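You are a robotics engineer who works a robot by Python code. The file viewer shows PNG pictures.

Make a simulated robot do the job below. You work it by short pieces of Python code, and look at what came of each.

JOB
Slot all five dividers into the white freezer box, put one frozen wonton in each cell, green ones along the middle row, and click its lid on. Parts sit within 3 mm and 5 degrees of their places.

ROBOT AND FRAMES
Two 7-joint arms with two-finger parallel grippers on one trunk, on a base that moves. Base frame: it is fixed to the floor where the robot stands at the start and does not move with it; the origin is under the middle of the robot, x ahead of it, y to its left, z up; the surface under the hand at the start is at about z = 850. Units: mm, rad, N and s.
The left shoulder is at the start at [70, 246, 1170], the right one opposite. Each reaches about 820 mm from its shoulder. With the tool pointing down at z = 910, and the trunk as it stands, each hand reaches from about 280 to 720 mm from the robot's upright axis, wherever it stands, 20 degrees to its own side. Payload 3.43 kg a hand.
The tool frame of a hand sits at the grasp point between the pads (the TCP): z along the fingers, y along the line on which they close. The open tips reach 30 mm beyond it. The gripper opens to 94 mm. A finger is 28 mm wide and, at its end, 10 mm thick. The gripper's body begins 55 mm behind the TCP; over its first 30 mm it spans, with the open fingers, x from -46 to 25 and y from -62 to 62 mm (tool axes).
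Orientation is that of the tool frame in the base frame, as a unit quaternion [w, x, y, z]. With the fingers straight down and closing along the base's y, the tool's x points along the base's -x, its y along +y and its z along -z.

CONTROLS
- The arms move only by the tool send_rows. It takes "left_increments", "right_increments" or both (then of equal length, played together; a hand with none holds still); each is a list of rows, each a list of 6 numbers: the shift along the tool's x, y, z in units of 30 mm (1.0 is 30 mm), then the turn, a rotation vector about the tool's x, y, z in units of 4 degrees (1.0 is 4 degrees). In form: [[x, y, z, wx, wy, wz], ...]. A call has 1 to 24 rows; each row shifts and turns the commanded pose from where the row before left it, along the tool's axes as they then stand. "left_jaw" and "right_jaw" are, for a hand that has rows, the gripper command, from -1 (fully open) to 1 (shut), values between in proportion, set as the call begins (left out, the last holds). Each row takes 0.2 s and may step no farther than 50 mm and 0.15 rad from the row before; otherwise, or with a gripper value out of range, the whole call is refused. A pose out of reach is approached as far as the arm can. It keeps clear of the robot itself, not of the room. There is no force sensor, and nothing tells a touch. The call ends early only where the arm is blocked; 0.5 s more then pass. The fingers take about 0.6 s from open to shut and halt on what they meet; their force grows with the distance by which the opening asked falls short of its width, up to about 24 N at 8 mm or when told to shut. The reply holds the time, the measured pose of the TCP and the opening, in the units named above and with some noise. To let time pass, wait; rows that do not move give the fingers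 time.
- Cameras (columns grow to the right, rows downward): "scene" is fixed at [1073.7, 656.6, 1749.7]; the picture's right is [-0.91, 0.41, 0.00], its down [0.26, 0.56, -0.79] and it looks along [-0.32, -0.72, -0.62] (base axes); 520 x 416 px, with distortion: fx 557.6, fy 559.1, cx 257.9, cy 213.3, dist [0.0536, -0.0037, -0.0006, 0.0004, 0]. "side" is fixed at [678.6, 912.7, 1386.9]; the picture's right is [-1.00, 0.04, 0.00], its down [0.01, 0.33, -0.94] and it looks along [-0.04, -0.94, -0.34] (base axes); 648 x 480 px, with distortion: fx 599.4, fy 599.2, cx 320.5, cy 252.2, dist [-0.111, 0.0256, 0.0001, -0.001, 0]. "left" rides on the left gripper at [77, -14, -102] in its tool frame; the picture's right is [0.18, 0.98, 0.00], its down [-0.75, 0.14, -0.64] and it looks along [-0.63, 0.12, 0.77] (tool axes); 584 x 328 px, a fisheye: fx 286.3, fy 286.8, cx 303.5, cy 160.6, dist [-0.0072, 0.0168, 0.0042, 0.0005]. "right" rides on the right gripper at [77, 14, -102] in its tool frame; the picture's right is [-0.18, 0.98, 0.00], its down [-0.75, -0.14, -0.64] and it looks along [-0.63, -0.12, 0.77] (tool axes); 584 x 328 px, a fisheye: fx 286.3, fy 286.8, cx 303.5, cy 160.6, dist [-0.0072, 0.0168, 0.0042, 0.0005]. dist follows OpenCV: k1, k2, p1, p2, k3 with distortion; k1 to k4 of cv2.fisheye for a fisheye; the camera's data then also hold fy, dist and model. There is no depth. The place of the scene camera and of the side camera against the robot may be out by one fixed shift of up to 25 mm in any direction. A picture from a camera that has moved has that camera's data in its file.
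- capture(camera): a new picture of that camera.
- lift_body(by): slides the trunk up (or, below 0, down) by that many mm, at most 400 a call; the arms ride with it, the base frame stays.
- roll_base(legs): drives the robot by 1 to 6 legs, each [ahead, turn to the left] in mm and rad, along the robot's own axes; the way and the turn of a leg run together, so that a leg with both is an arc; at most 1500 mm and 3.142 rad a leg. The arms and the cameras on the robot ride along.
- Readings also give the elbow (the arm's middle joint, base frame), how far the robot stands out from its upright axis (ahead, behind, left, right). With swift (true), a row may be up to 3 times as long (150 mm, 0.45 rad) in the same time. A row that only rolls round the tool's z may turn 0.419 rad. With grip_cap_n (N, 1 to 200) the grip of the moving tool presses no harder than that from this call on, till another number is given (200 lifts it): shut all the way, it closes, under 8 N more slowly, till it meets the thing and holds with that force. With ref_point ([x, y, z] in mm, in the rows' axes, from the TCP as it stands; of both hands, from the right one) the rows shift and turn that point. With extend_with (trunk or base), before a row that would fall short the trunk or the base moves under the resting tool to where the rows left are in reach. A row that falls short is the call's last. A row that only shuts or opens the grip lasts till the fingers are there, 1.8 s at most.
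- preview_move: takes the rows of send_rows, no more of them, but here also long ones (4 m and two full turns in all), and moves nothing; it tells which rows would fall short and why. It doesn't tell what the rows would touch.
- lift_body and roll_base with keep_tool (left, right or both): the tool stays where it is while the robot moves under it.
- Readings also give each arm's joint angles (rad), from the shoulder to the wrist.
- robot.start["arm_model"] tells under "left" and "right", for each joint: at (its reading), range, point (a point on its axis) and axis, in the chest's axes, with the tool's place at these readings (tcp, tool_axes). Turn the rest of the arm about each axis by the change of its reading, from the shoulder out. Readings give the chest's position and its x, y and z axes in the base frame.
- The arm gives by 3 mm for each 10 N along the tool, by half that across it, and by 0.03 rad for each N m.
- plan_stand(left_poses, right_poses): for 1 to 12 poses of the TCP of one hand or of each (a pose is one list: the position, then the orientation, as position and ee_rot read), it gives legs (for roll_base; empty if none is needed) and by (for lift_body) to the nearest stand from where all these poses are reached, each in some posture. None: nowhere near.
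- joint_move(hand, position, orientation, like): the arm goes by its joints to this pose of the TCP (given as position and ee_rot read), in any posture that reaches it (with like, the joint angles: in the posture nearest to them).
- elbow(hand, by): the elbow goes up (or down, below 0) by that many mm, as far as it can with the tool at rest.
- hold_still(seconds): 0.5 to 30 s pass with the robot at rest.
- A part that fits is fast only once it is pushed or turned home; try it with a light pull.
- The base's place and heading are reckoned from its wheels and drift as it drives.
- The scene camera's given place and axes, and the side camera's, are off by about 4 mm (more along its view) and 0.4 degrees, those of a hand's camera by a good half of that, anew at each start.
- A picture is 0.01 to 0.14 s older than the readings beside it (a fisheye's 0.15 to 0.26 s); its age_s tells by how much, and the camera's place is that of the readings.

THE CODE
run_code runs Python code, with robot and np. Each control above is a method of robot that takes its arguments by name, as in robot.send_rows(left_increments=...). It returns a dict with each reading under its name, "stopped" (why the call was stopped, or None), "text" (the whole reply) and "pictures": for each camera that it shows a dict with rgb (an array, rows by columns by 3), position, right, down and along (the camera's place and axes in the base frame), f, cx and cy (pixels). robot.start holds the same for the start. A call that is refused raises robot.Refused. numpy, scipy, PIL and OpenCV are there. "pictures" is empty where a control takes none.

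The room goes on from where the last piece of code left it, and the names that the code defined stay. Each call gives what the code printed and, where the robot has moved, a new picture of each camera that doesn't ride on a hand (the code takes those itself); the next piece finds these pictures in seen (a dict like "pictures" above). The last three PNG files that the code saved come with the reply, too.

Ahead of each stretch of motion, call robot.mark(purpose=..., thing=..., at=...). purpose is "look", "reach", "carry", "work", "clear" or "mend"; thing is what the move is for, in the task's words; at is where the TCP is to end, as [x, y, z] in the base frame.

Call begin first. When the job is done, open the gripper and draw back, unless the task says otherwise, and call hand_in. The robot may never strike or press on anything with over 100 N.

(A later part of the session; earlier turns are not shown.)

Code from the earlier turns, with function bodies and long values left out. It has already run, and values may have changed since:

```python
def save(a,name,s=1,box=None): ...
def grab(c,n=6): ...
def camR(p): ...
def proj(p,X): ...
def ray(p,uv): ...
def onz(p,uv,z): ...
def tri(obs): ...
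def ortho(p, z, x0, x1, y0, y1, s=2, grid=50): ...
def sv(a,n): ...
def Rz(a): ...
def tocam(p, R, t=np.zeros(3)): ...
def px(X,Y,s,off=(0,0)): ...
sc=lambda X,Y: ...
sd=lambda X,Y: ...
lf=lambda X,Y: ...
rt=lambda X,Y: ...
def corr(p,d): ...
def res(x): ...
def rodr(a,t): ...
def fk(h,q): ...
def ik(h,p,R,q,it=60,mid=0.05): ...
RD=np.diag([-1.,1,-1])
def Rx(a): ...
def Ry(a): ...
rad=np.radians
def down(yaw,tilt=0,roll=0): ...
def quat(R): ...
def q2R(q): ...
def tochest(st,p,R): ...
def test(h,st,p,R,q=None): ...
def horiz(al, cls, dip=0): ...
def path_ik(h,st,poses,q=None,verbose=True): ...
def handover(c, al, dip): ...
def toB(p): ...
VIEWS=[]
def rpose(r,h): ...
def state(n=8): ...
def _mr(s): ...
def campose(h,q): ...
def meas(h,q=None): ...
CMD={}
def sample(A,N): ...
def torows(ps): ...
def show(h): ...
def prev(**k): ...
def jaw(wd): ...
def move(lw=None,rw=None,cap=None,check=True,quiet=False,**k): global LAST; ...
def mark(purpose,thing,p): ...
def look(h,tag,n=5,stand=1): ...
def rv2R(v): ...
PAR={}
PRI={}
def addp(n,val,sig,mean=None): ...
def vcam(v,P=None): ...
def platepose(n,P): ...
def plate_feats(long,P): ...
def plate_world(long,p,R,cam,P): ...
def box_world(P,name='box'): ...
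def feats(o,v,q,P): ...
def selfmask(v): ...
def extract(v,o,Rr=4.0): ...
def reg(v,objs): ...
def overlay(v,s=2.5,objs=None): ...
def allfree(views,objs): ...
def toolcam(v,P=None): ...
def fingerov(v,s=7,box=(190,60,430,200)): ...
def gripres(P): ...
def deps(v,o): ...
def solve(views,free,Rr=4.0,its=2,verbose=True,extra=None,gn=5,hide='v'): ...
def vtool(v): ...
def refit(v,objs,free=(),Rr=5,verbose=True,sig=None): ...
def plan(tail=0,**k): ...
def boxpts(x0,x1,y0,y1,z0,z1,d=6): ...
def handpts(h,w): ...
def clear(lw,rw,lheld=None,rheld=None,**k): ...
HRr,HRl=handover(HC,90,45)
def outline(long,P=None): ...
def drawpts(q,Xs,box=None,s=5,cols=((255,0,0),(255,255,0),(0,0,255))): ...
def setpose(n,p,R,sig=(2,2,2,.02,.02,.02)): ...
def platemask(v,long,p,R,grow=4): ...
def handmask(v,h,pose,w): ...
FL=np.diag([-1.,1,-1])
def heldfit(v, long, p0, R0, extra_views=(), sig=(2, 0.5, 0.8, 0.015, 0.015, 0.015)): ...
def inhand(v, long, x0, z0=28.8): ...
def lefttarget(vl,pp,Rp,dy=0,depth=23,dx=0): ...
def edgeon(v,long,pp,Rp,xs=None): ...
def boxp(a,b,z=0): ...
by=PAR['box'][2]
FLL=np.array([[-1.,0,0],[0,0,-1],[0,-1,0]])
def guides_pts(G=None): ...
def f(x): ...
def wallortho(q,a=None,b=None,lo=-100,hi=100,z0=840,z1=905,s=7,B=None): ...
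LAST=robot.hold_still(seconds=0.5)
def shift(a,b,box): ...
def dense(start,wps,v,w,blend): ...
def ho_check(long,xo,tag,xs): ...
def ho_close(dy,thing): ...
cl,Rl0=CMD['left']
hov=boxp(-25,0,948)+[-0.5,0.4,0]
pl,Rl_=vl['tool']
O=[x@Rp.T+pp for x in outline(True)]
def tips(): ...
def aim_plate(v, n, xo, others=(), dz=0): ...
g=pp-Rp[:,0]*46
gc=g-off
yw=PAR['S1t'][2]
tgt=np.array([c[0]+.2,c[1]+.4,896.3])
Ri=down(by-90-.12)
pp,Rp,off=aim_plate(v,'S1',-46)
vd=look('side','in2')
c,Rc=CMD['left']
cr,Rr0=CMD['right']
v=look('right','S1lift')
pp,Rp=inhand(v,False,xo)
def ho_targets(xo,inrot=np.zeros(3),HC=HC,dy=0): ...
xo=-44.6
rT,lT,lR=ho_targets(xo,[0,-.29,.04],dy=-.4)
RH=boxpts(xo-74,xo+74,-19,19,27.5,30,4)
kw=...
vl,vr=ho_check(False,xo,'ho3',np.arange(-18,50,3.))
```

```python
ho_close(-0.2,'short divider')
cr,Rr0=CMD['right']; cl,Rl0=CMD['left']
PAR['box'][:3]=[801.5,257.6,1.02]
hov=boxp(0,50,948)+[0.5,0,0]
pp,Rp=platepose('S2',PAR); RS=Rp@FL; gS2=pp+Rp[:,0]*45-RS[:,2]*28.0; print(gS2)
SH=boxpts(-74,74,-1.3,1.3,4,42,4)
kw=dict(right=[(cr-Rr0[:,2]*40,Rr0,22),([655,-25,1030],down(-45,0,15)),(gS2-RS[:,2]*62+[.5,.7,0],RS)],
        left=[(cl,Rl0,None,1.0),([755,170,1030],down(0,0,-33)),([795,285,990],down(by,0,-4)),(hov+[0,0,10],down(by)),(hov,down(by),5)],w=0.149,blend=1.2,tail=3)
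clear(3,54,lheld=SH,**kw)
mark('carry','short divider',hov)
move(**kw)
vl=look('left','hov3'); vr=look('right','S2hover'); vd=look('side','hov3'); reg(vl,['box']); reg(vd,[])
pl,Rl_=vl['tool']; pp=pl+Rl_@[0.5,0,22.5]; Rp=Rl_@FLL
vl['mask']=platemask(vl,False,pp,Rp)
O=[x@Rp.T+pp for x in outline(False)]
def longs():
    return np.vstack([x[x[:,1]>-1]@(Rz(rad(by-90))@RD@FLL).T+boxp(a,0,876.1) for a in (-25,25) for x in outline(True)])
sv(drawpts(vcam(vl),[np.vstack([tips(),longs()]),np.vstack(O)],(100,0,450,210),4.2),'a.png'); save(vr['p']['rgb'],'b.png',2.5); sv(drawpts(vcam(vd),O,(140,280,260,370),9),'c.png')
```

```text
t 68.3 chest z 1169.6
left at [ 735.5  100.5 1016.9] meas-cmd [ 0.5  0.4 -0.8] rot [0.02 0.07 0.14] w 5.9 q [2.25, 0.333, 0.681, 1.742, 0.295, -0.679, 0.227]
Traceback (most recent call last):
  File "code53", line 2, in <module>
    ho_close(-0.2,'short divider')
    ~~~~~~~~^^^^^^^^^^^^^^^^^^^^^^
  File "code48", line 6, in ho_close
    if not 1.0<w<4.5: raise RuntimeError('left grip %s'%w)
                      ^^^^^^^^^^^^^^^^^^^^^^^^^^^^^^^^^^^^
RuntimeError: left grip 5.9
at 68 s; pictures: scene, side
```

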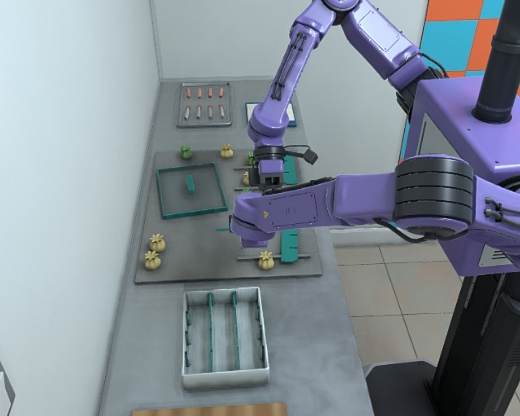

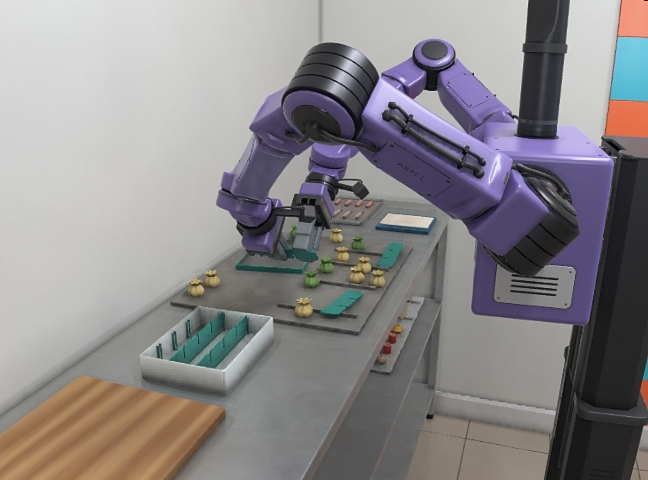

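```python
move(left=[CMD['left']],lw=0,blend=.3)
save(look('left','chk')['p']['rgb'],'a.png',2)
```

```text
t 68.6 chest z 1169.6
left at [ 735.5  100.5 1016.9] meas-cmd [ 0.5  0.4 -0.8] rot [0.02 0.07 0.14] w 5.9 q [2.25, 0.333, 0.681, 1.742, 0.295, -0.679, 0.227]
at 69 s; pictures: scene, side, a.png
```

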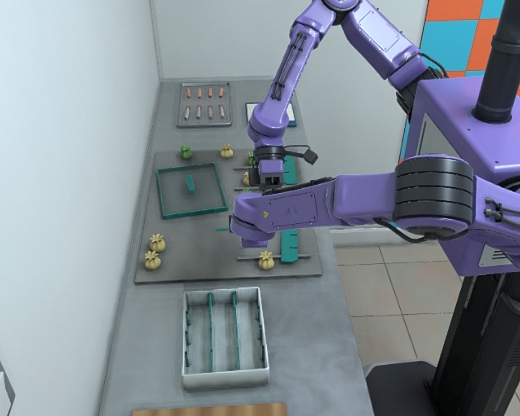

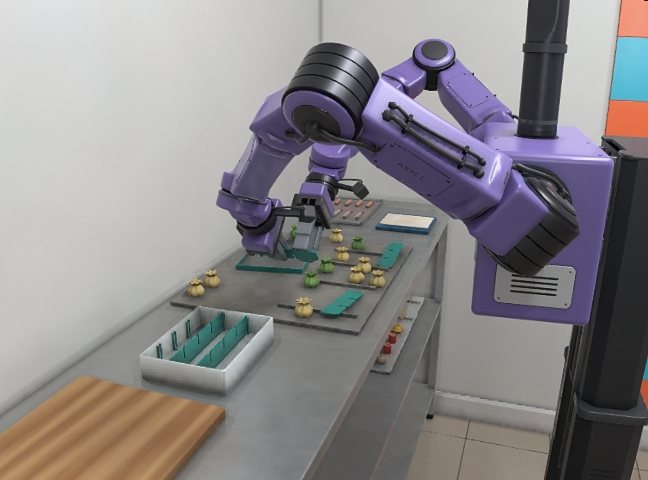

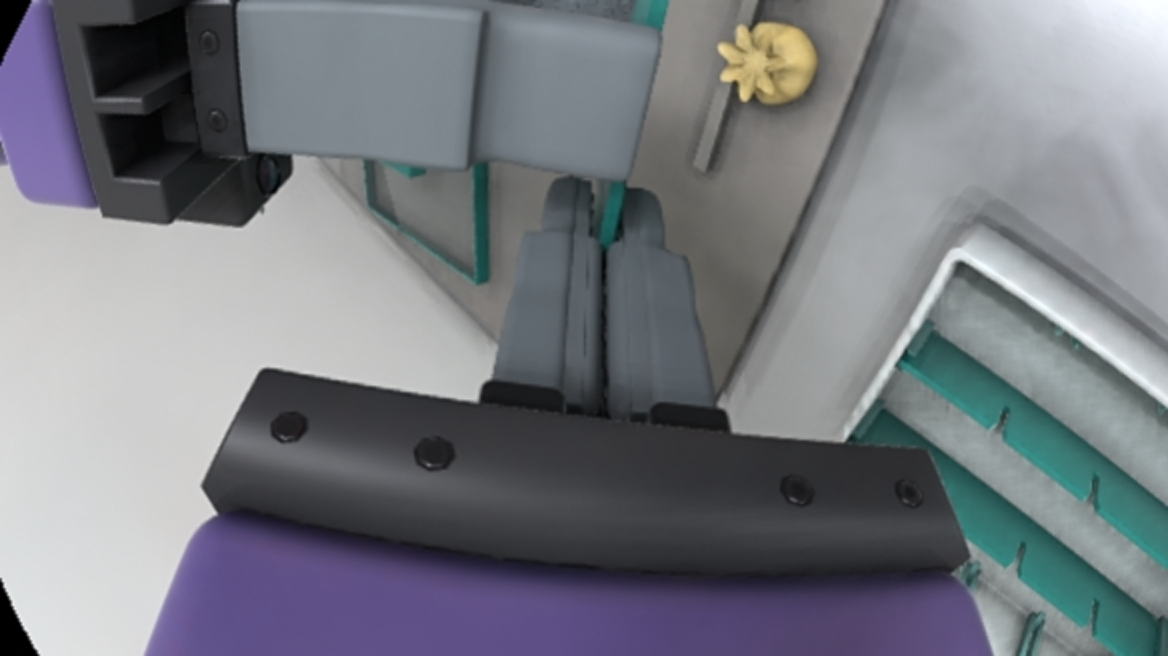

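```python
vl=look('left','chk',8); vr=look('right','chk',8); vd=look('side','chk',8)
save(np.hstack([VIEWS[22]['p']['rgb'][60:220,240:370],vl['p']['rgb'][60:220,240:370]]),'a.png',6)
save(vr['p']['rgb'],'b.png',4.5,(240,40,560,240)); save(vd['p']['rgb'],'c.png',9,(215,180,345,280))
print(LAST['text'])
```

```text
t: 68.6
left_position: [725.2, -157.0, 1017.4]
left_ee_rot: [-0.066, 0.161, 0.91, -0.377]
left_gripper_width: 5.9
left_joint angles: [2.25, 0.333, 0.681, 1.742, 0.295, -0.679, 0.227]
left_elbow: [641.9, 224.0, 1328.7]
right_position: [670.2, -175.7, 1022.0]
right_ee_rot: [0.068, 0.162, 0.909, 0.378]
right_gripper_width: 37.3
right_joint angles: [2.428, 0.611, 0.565, 2.08, 0.084, -0.518, 0.307]
right_elbow: [387.8, -452.4, 1340.0]
left joints allow a turn about the tool's z of: [4.189, -3.142]
trunk travel left (down, up): [-750.0, 90.0]
robot x, y, heading: [261.0, 2.8, -0.287]
stands out: [550.0, 272.0, 397.0, 476.0]
chest position: [260.6, 0.2, 1169.6]
chest axes: [[0.9587, -0.2843, -0.0002], [0.2843, 0.9587, 0.0], [0.0001, -0.0001, 1.0]]
at 69 s; pictures: a.png, b.png, c.png
```

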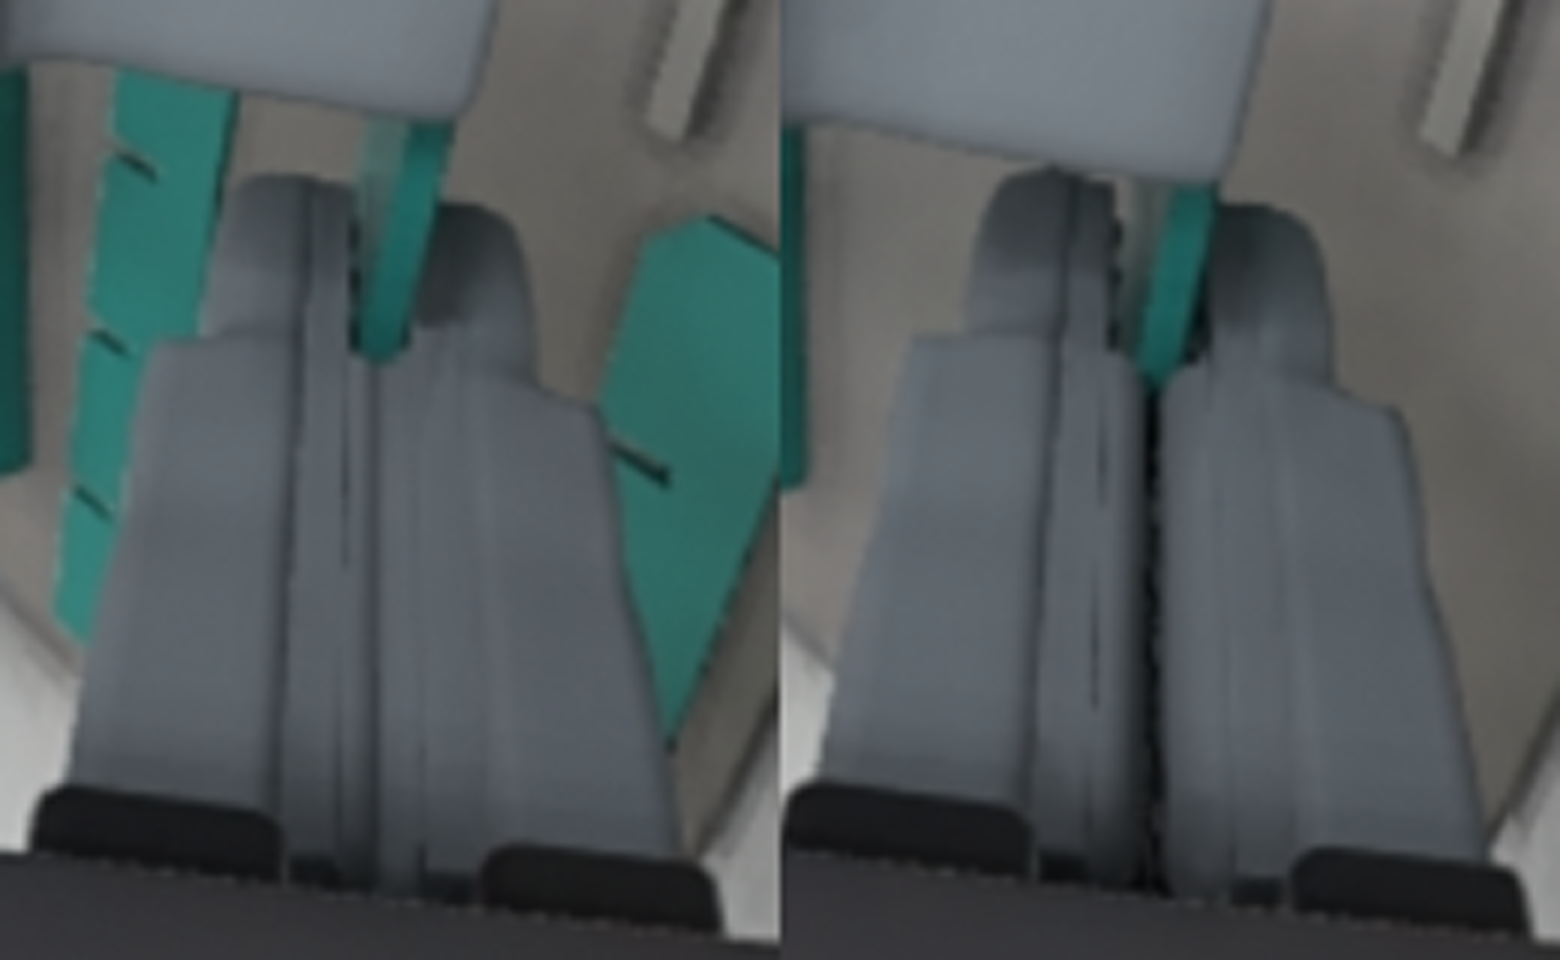

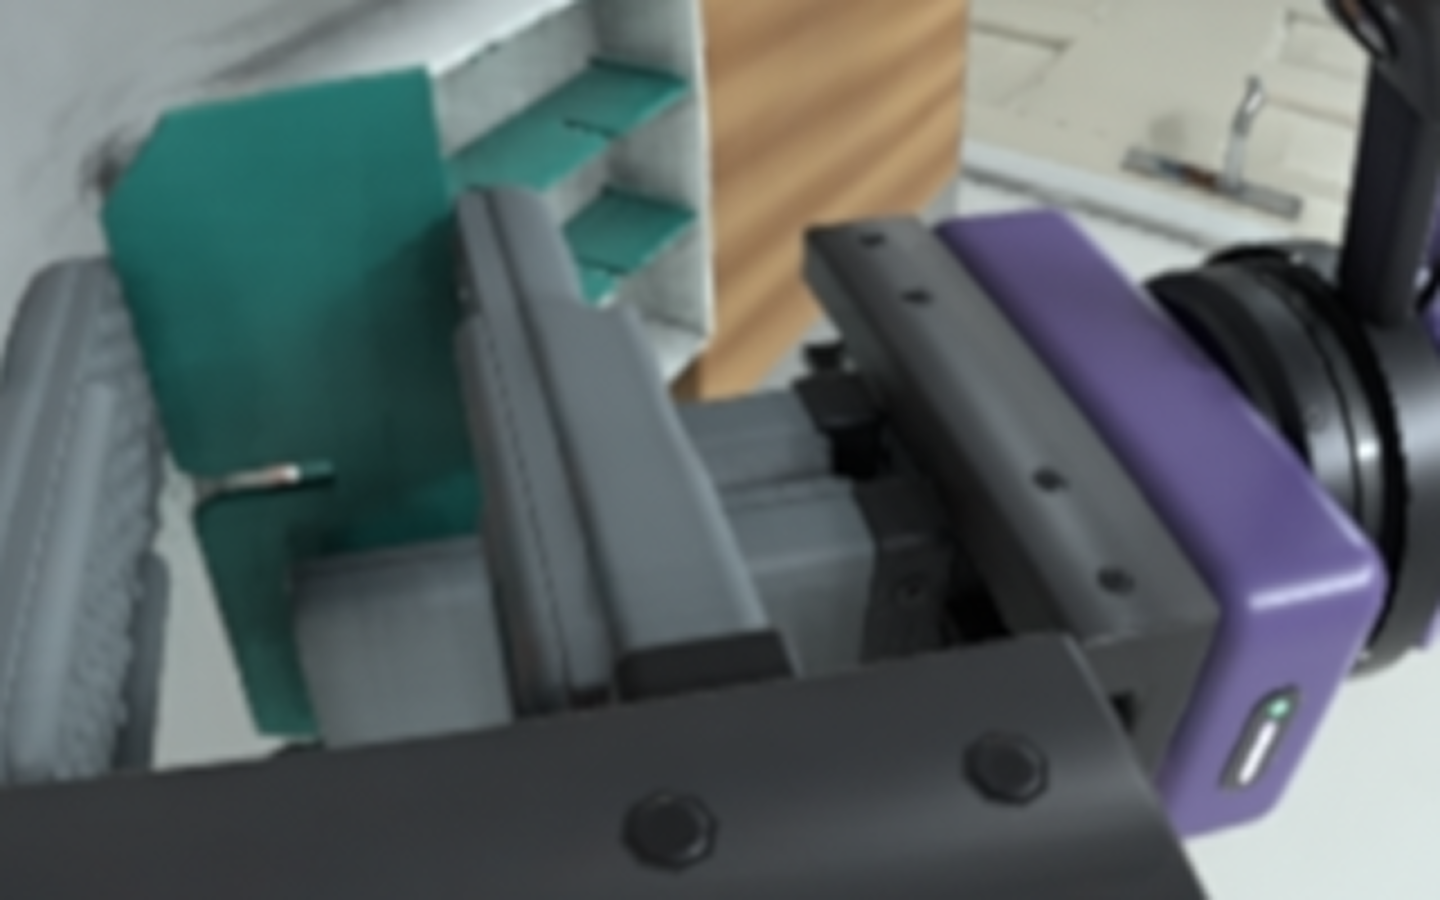

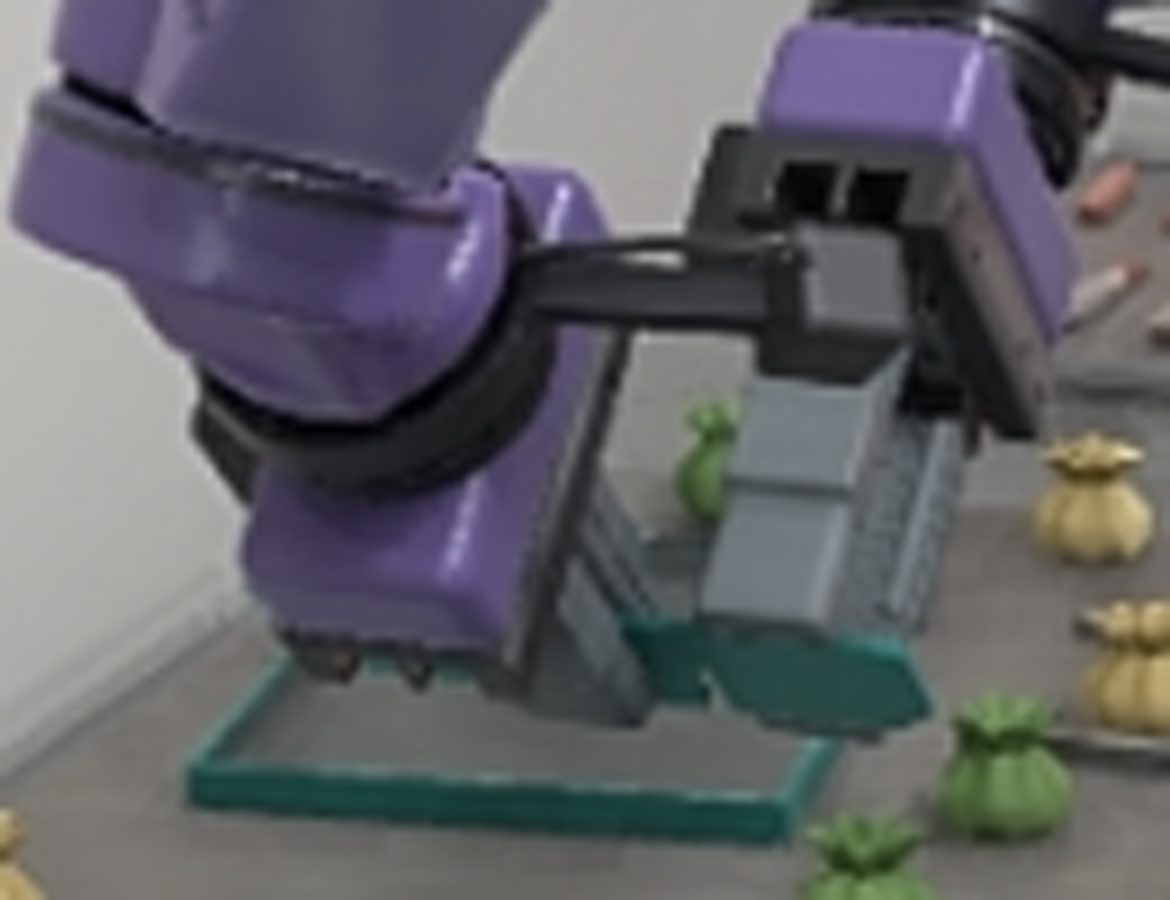

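```python
c,Rc=CMD['left']; t=c-Rc[:,2]*3.0
mark('mend','short divider',t)
move(left=[(c,Rc,None,1),(t,Rc,3)],lw=12,blend=.3)
move(left=[CMD['left']],lw=0,blend=.3)
vl=look('left','ho3c'); save(vl['p']['rgb'],'a.png',5,(220,0,400,210))
```

```text
t 69.8 chest z 1169.6
left at [ 735.1  102.6 1019.4] meas-cmd [ 0.   0.4 -0.5] rot [0.09 0.06 0.13] w 11.8 q [2.257, 0.339, 0.679, 1.747, 0.297, -0.684, 0.23]
t 70.3 chest z 1169.6
left at [ 735.2  102.7 1019.3] meas-cmd [ 0.2  0.5 -0.6] rot [0.11 0.09 0.14] w 2.2 q [2.257, 0.337, 0.677, 1.745, 0.297, -0.686, 0.23]
at 70 s; pictures: scene, side, a.png
```

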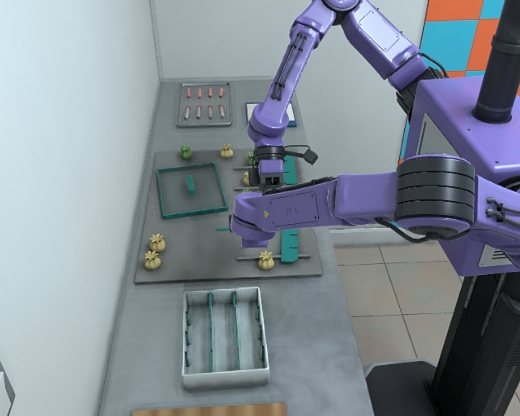

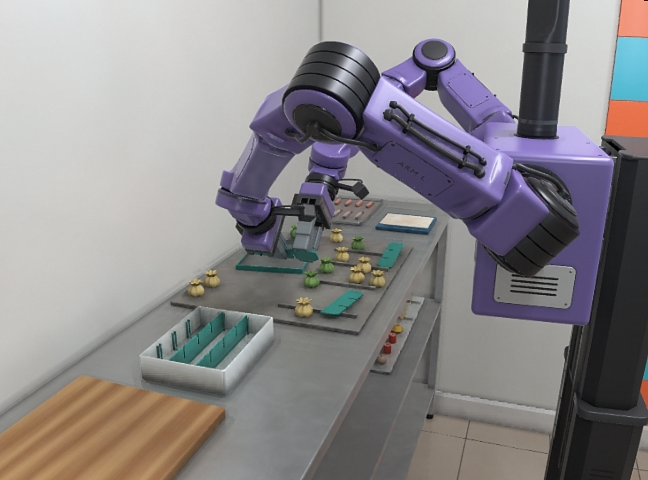

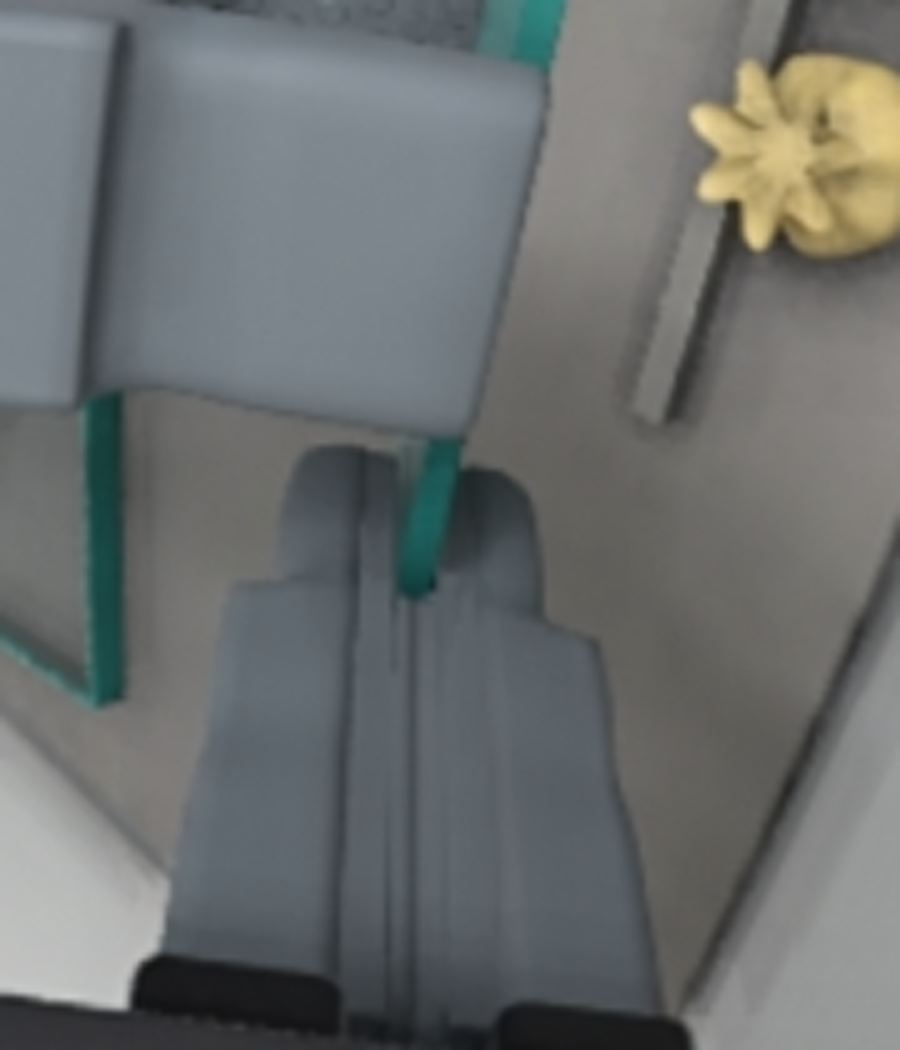

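```python
cr,Rr0=CMD['right']; cl,Rl0=CMD['left']
mark('clear','short divider',cr-Rr0[:,2]*45)
move(right=[(cr,Rr0)],rw=54,blend=.3)
PAR['box'][:3]=[801.5,257.6,1.02]
hov=boxp(0,50,950)+[0.3,-.3,0]
pp,Rp=platepose('S2',PAR); RS=Rp@FL; gS2=pp+Rp[:,0]*45-RS[:,2]*28.0; print(gS2)
SH=boxpts(-74,74,-1.3,1.3,6,44,4)
kw=dict(right=[(cr-Rr0[:,2]*40,Rr0,22),([655,-25,1030],down(-45,0,15)),(gS2-RS[:,2]*62+[.5,.7,0],RS)],
        left=[(cl,Rl0,None,1.0),([755,170,1030],down(0,0,-33)),([795,285,990],down(by,0,-4)),(hov+[0,0,10],down(by)),(hov,down(by),5)],w=0.149,blend=1.2,tail=3)
clear(3,54,lheld=SH,**kw)
mark('carry','short divider',hov)
move(**kw)
vl=look('left','hov3'); vr=look('right','S2hover'); vd=look('side','hov3'); reg(vl,['box']); reg(vd,[])
pl,Rl_=vl['tool']; pp=pl+Rl_@[0.5,0,25.2]; Rp=Rl_@FLL
vl['mask']=platemask(vl,False,pp,Rp)
O=[x@Rp.T+pp for x in outline(False)]
def longs():
    return np.vstack([x[x[:,1]>-1]@(Rz(rad(by-90))@RD@FLL).T+boxp(a,0,876.1) for a in (-25,25) for x in outline(True)])
sv(drawpts(vcam(vl),[np.vstack([tips(),longs()]),np.vstack(O)],(40,0,390,210),4.2),'a.png'); save(vr['p']['rgb'],'b.png',2.5); sv(drawpts(vcam(vd),O,(140,280,260,370),9),'c.png')
```

```text
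t 70.9 chest z 1169.6
right at [ 690.1   64.  1021.8] meas-cmd [-0.3 -0.7  1.5] rot [ 0.03 -0.11 -0.35] w 54.2 q [2.428, 0.609, 0.564, 2.08, 0.084, -0.518, 0.307]
[634.12 -65.93 891.37]
gap [7, 8, 16, 31, 58, 89, 122, 155, 179, 197, 204, 211, 217, 220, 226, 234, 235, 235, 235, 235]
Lz [988, 988, 988, 989, 990, 990, 985, 975, 966, 958, 949, 935, 919, 913, 909, 907, 906, 906, 906, 906]
Rz [972, 978, 993, 999, 997, 995, 993, 992, 992, 989, 979, 968, 958, 947, 937, 926, 922, 922, 922, 922]
umax [809, 809, 809, 813, 820, 828, 835, 843, 850, 858, 865, 871, 874, 875, 875, 875, 875, 875, 875, 875]
19 rows: every row is in reach
t 74.9 chest z 1170.2
left at [801.4 307.6 950.4] meas-cmd [0.5 0.3 0.4] rot [-0.05 -0.18  0.01] w 2.2 q [2.297, 0.026, 0.197, 1.477, 0.04, -0.983, 0.48]
right at [634.6 -70.7 954.4] meas-cmd [ 0.5 -1.5  1.1] rot [-0.02 -0.    0.02] w 54.2 q [2.779, -0.086, 0.15, 2.299, 0.326, -0.531, 1.885]
at 75 s; pictures: scene, side, a.png, b.png, c.png
```

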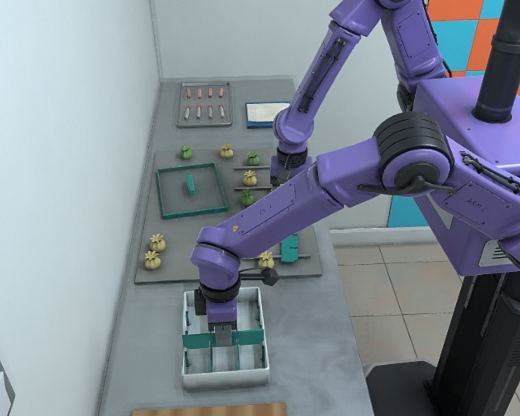

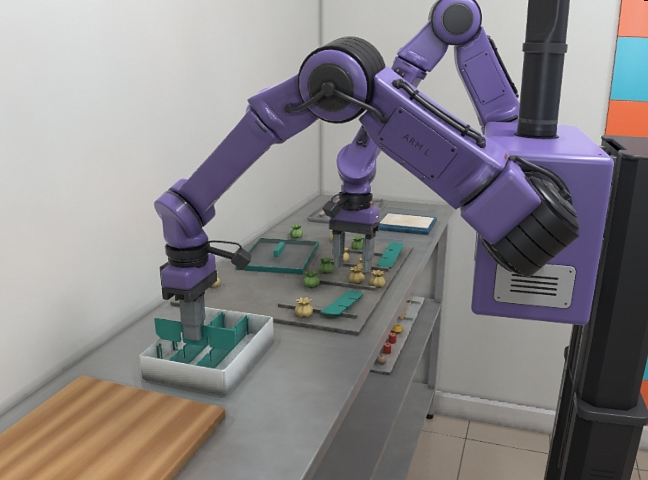

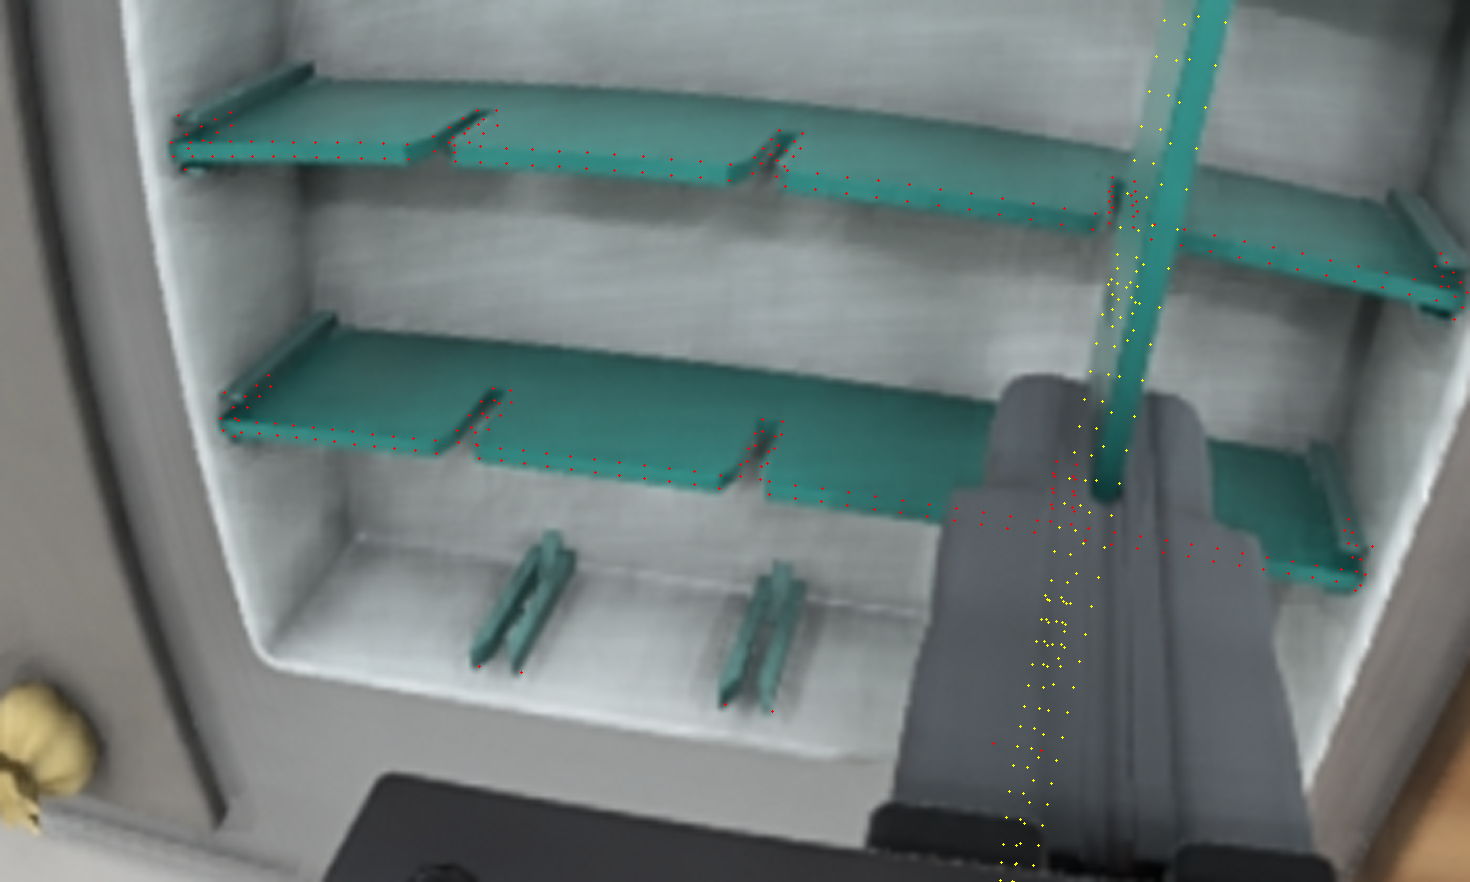

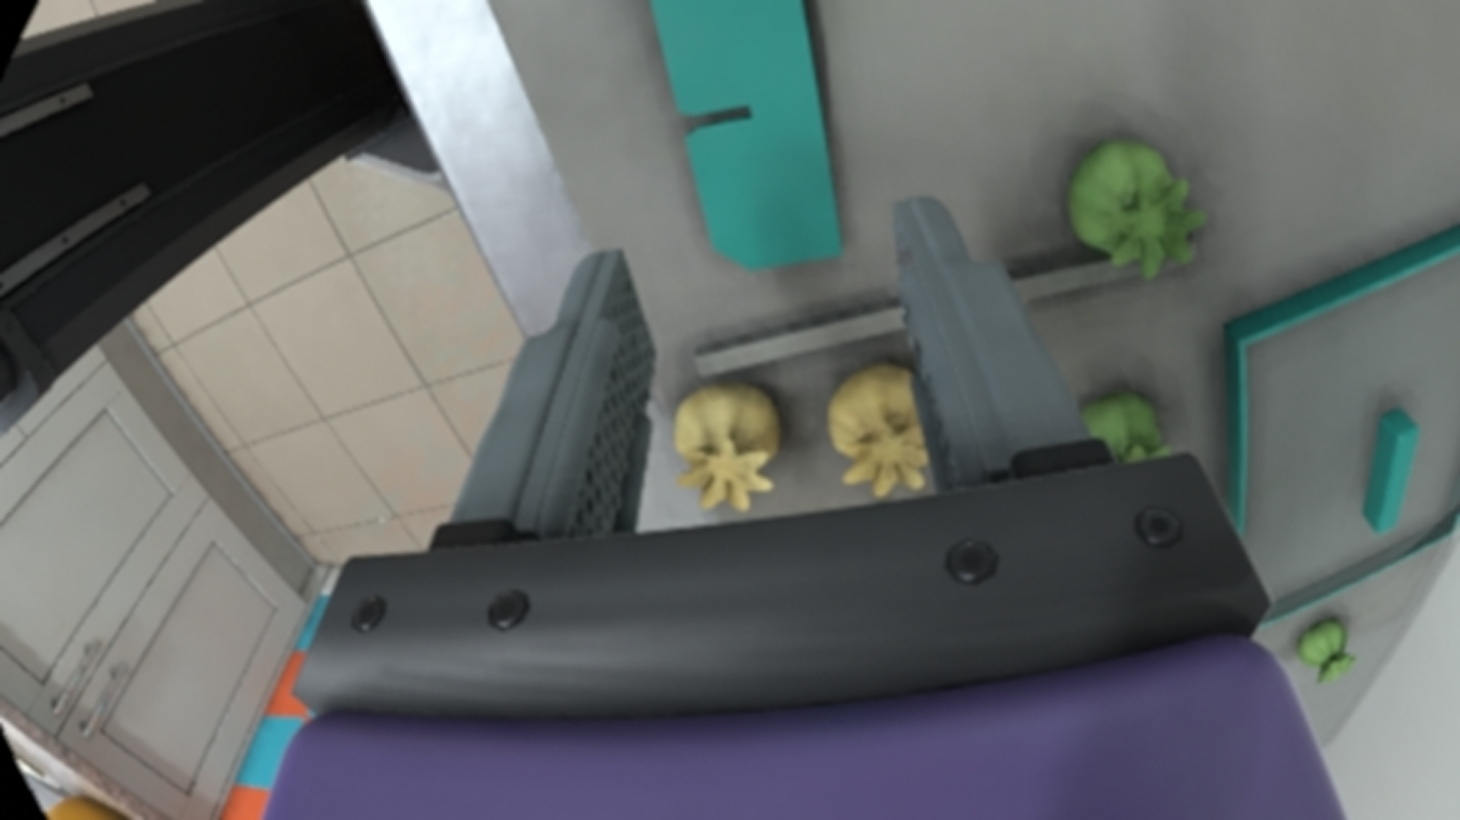

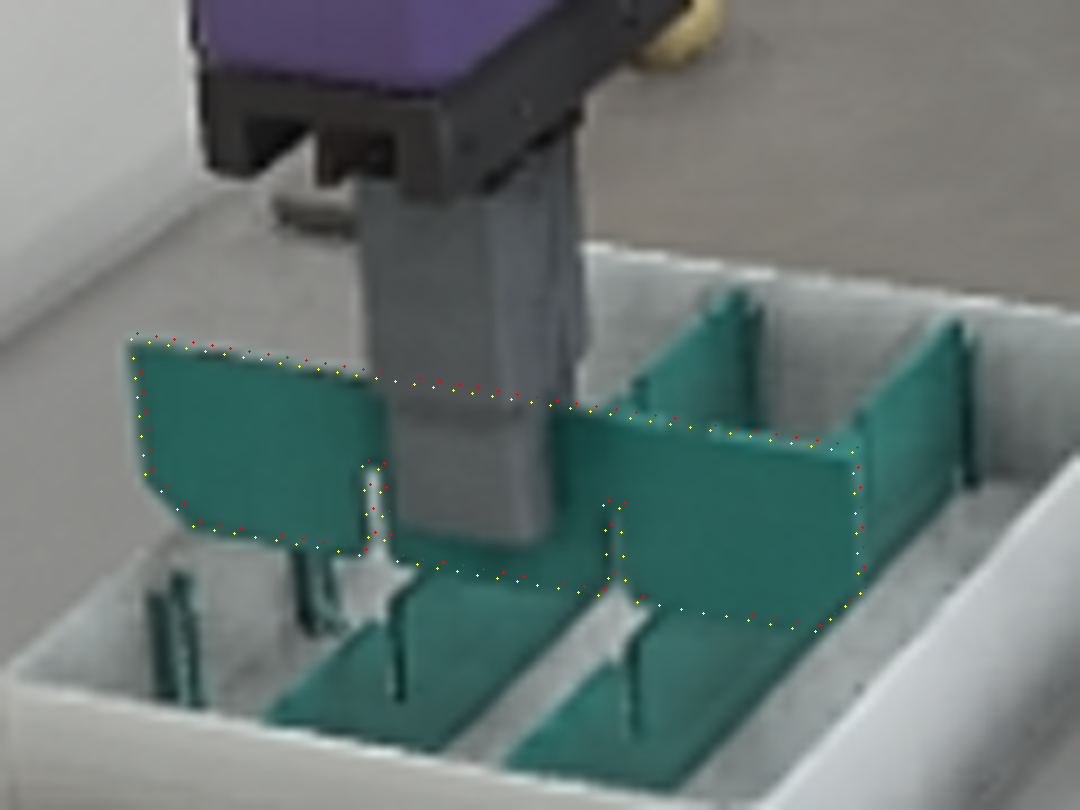

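```python
pp,Rp,off=aim_plate(vr,'S2',45); RS=Rp@FL; g=pp+Rp[:,0]*45-RS[:,2]*28.0; print(pp,off,g)
gc=g-np.array([off[0],off[1],0.6])
c,Rc=CMD['left']; tgt=np.array([c[0]-.55,c[1]-.6,898.]); Ri=down(by)
kw=dict(left=[(np.r_[tgt[:2],944],Ri,5),(tgt+[0,0,8],Ri,8),(tgt,Ri,5)],right=[(gc-RS[:,2]*12,RS),(gc,RS,6)],blend=1.0,tail=2)
mark('work','short divider',tgt)
move(**kw)
vl=look('left','in3'); refit(vl,['box'],sig=[1.5,1.5,1.5,.1,.1,.15])
v=look('right','S2down'); pp,Rp,off=aim_plate(v,'S2',45); print('tcp in plate',Rp.T@(vtool(v)[0]-pp))
vd=look('side','in3')
save(vl['p']['rgb'],'a.png',2); sv(overlay(v,2),'b.png'); save(vd['p']['rgb'],'c.png',6,(130,270,290,400))
```

```text
v64 [-0.    0.01 -0.04 -0.   -0.    0.  ] +- [0.7  0.7  0.59 0.07 0.07 0.07]
S2t [639.9  -20.53 -96.93   5.07   3.81] +- [0.73 0.75 0.26 0.53 0.35]
(64, 'right', 'S2hover') S2t:28/0.09
true-cmd [ 0.45 -1.5   1.08] [-0.02 -0.01  0.02]
[639.9  -20.53 866.34] [ 0.45 -1.5   1.08] [634.26 -66.95 891.29]
11 rows: every row is in reach
t 77.8 chest z 1168.6
left at [800.9 307.1 902.9] meas-cmd [0.5 0.5 4.9] rot [-0.02 -0.17  0.02] w 2.2 q [2.185, 0.009, 0.182, 1.443, 0.01, -0.888, 0.452]
right at [632.7 -65.6 893.5] meas-cmd [-1.1 -0.1  2.8] rot [-0.23  0.02  0.12] w 54.2 q [2.557, -0.103, 0.152, 2.255, 0.3, -0.321, 1.803]
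v66 [ 1.24 -0.45 -1.69  0.   -0.01  0.07] +- [0.54 0.17 0.18 0.1  0.08 0.1 ]
(66, 'left', 'in3') box:34/0.06
true-cmd [1.74 0.   3.19] [-0.02 -0.18  0.09]
v67 [ 0.01 -0.01 -0.89 -0.01 -0.   -0.  ] +- [0.7  0.7  0.53 0.07 0.07 0.07]
S2t [639.27 -19.18 -96.88   5.69   3.61] +- [0.71 0.73 0.19 0.5  0.28]
(67, 'right', 'S2down') S2t:30/0.09
true-cmd [-1.09 -0.14  1.95] [-0.23  0.02  0.12]
tcp in plate [45.15 -0.95 28.58]
at 78 s; pictures: scene, side, a.png, b.png, c.png
```

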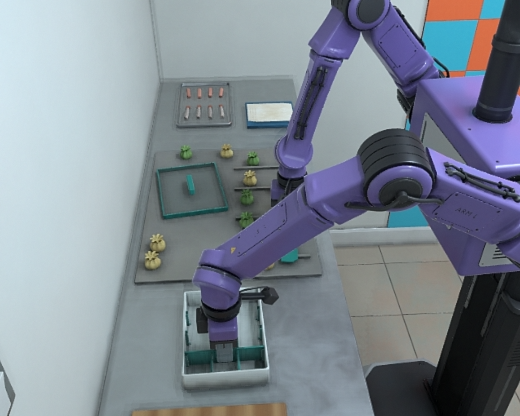

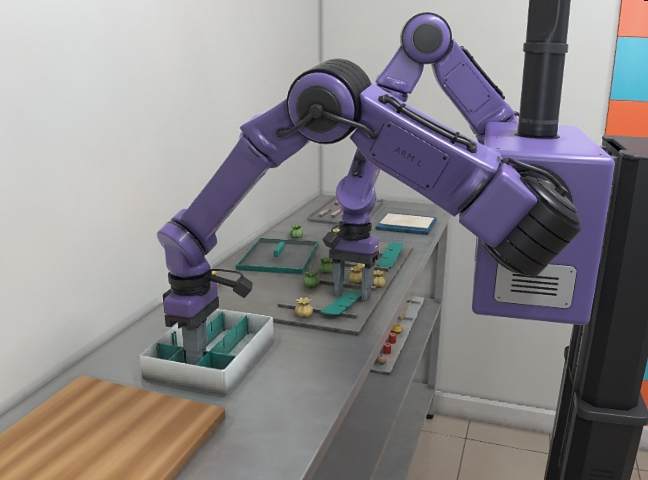

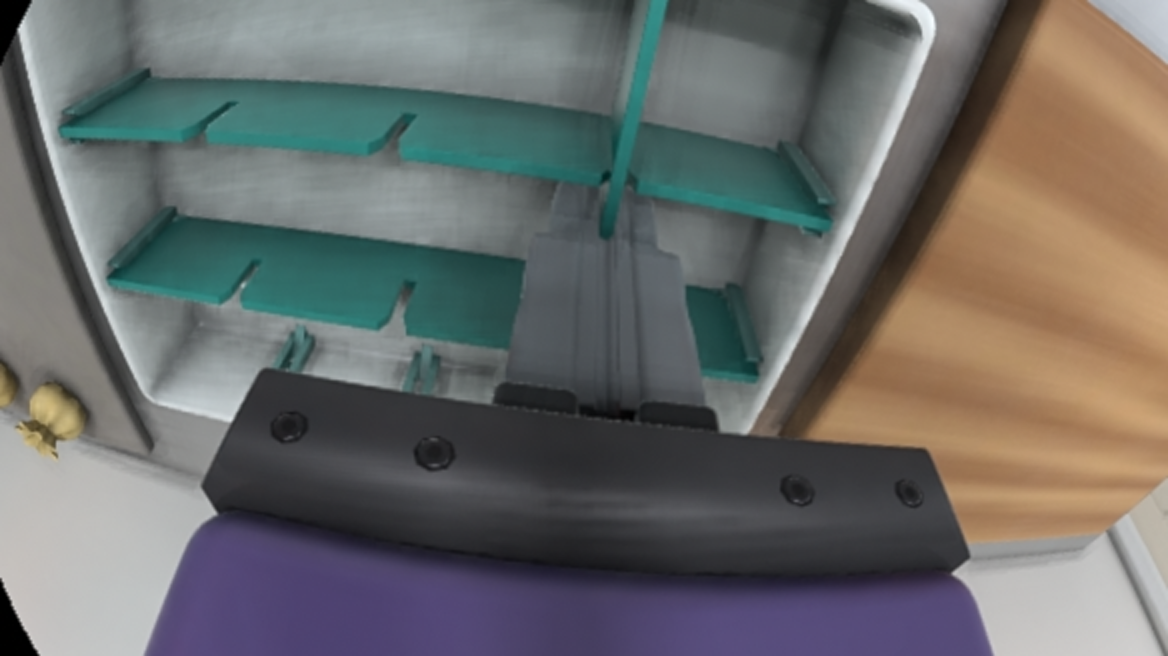

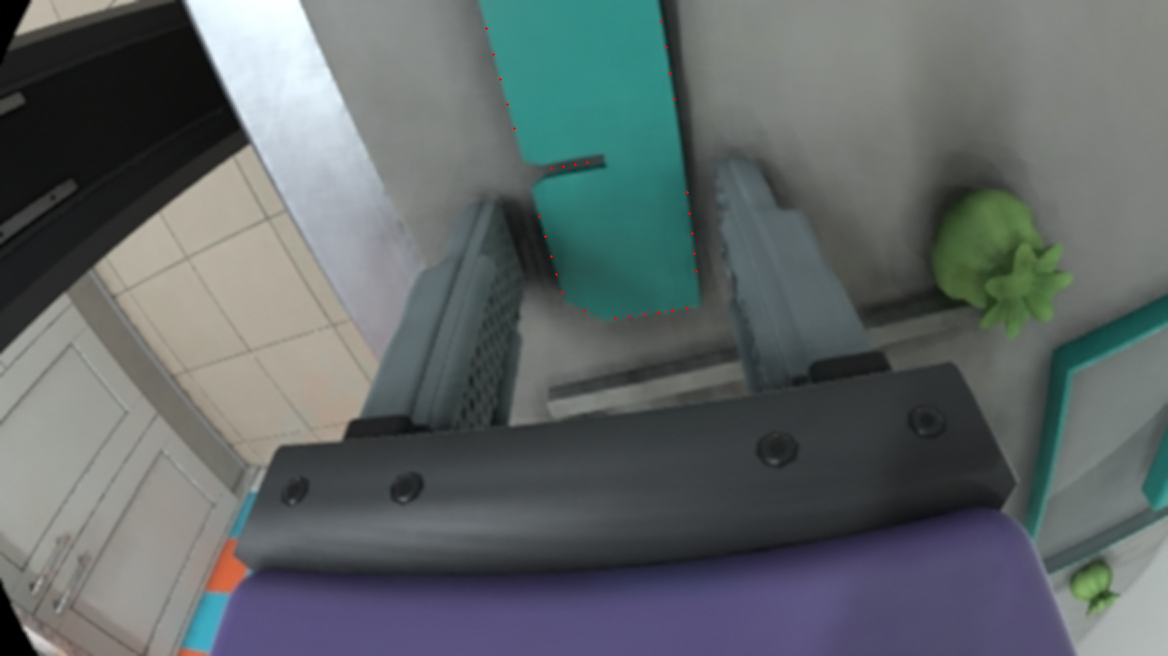

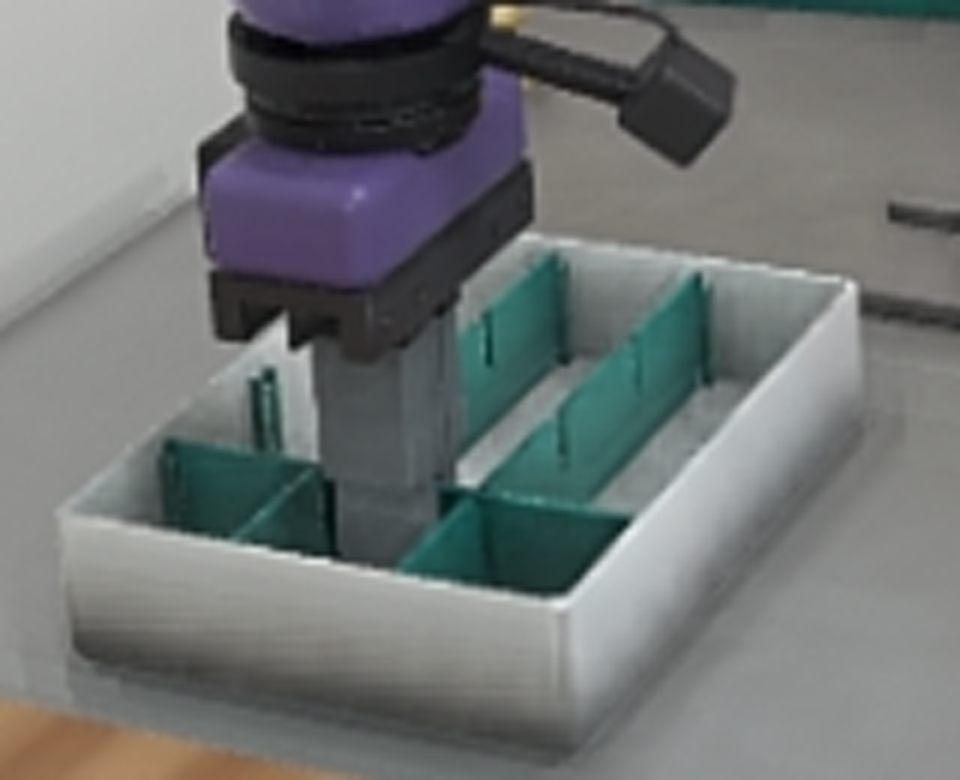

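```python
c,Rc=CMD['left']; cr,Rr0=CMD['right']
mark('reach','short divider',cr)
move(left=[(np.r_[c[:2],900.],Rc,2)],right=[(cr+Rr0[:,1]*.7,Rr0)],lw=16,rw=0,blend=.3,nmin=1)
assert 35<LAST['right_gripper_width']<40
c,Rc=CMD['left']; cr,Rr0=CMD['right']
xo=45.1; rT,lT,lR=ho_targets(xo)
mark('carry','short divider',rT)
move(left=[(c+[0,0,40],Rc,22),(c+[-5,-10,85],down(0,0,-5))],right=[(cr+[0,0,15],Rr0,12),(cr+[0,0,50],Rr0),(cr+[8,5,72],down(-88,-2))],blend=1.3)
v=look('right','S2lift'); reg(v,[]); vl=look('left','out3'); pp,Rp=inhand(v,False,xo)
save(v['p']['rgb'],'a.png',2); save(vl['p']['rgb'],'b.png',2)
```

```text
t 78.8 chest z 1170.3
left at [799.9 307.6 901.1] meas-cmd [-0.5  0.9  1.1] rot [ 0.   -0.14  0.02] w 15.8 q [2.187, 0.007, 0.182, 1.45, 0.009, -0.88, 0.45]
right at [634.2 -65.6 892.3] meas-cmd [-0.3 -0.   1.6] rot [-0.17  0.07  0.14] w 37.4 q [2.555, -0.101, 0.15, 2.251, 0.3, -0.325, 1.803]
5 rows: every row is in reach
t 80.5 chest z 1170.2
left at [794.4 297.1 985.6] meas-cmd [-1.   0.4  0.6] rot [ 0.1  -0.09 -0.13] w 15.8 q [2.372, 0.105, 0.257, 1.511, 0.066, -1.045, 0.468]
right at [643.3 -60.6 964.4] meas-cmd [ 0.8 -0.1  1.7] rot [-0.01 -0.1   0.01] w 37.3 q [2.789, -0.112, 0.18, 2.251, 0.305, -0.6, 1.826]
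Sh [641.39 -15.05 937.36   0.03   0.02  -1.53] +- [0.11 0.28 0.53 0.01 0.01 0.01]
(69, 'right', 'S2lift') Sh:20/0.09
plate in right tool [44.65 -0.32 28.55] [ 0.01 -0.18 -0.05]
at 81 s; pictures: scene, side, a.png, b.png
```

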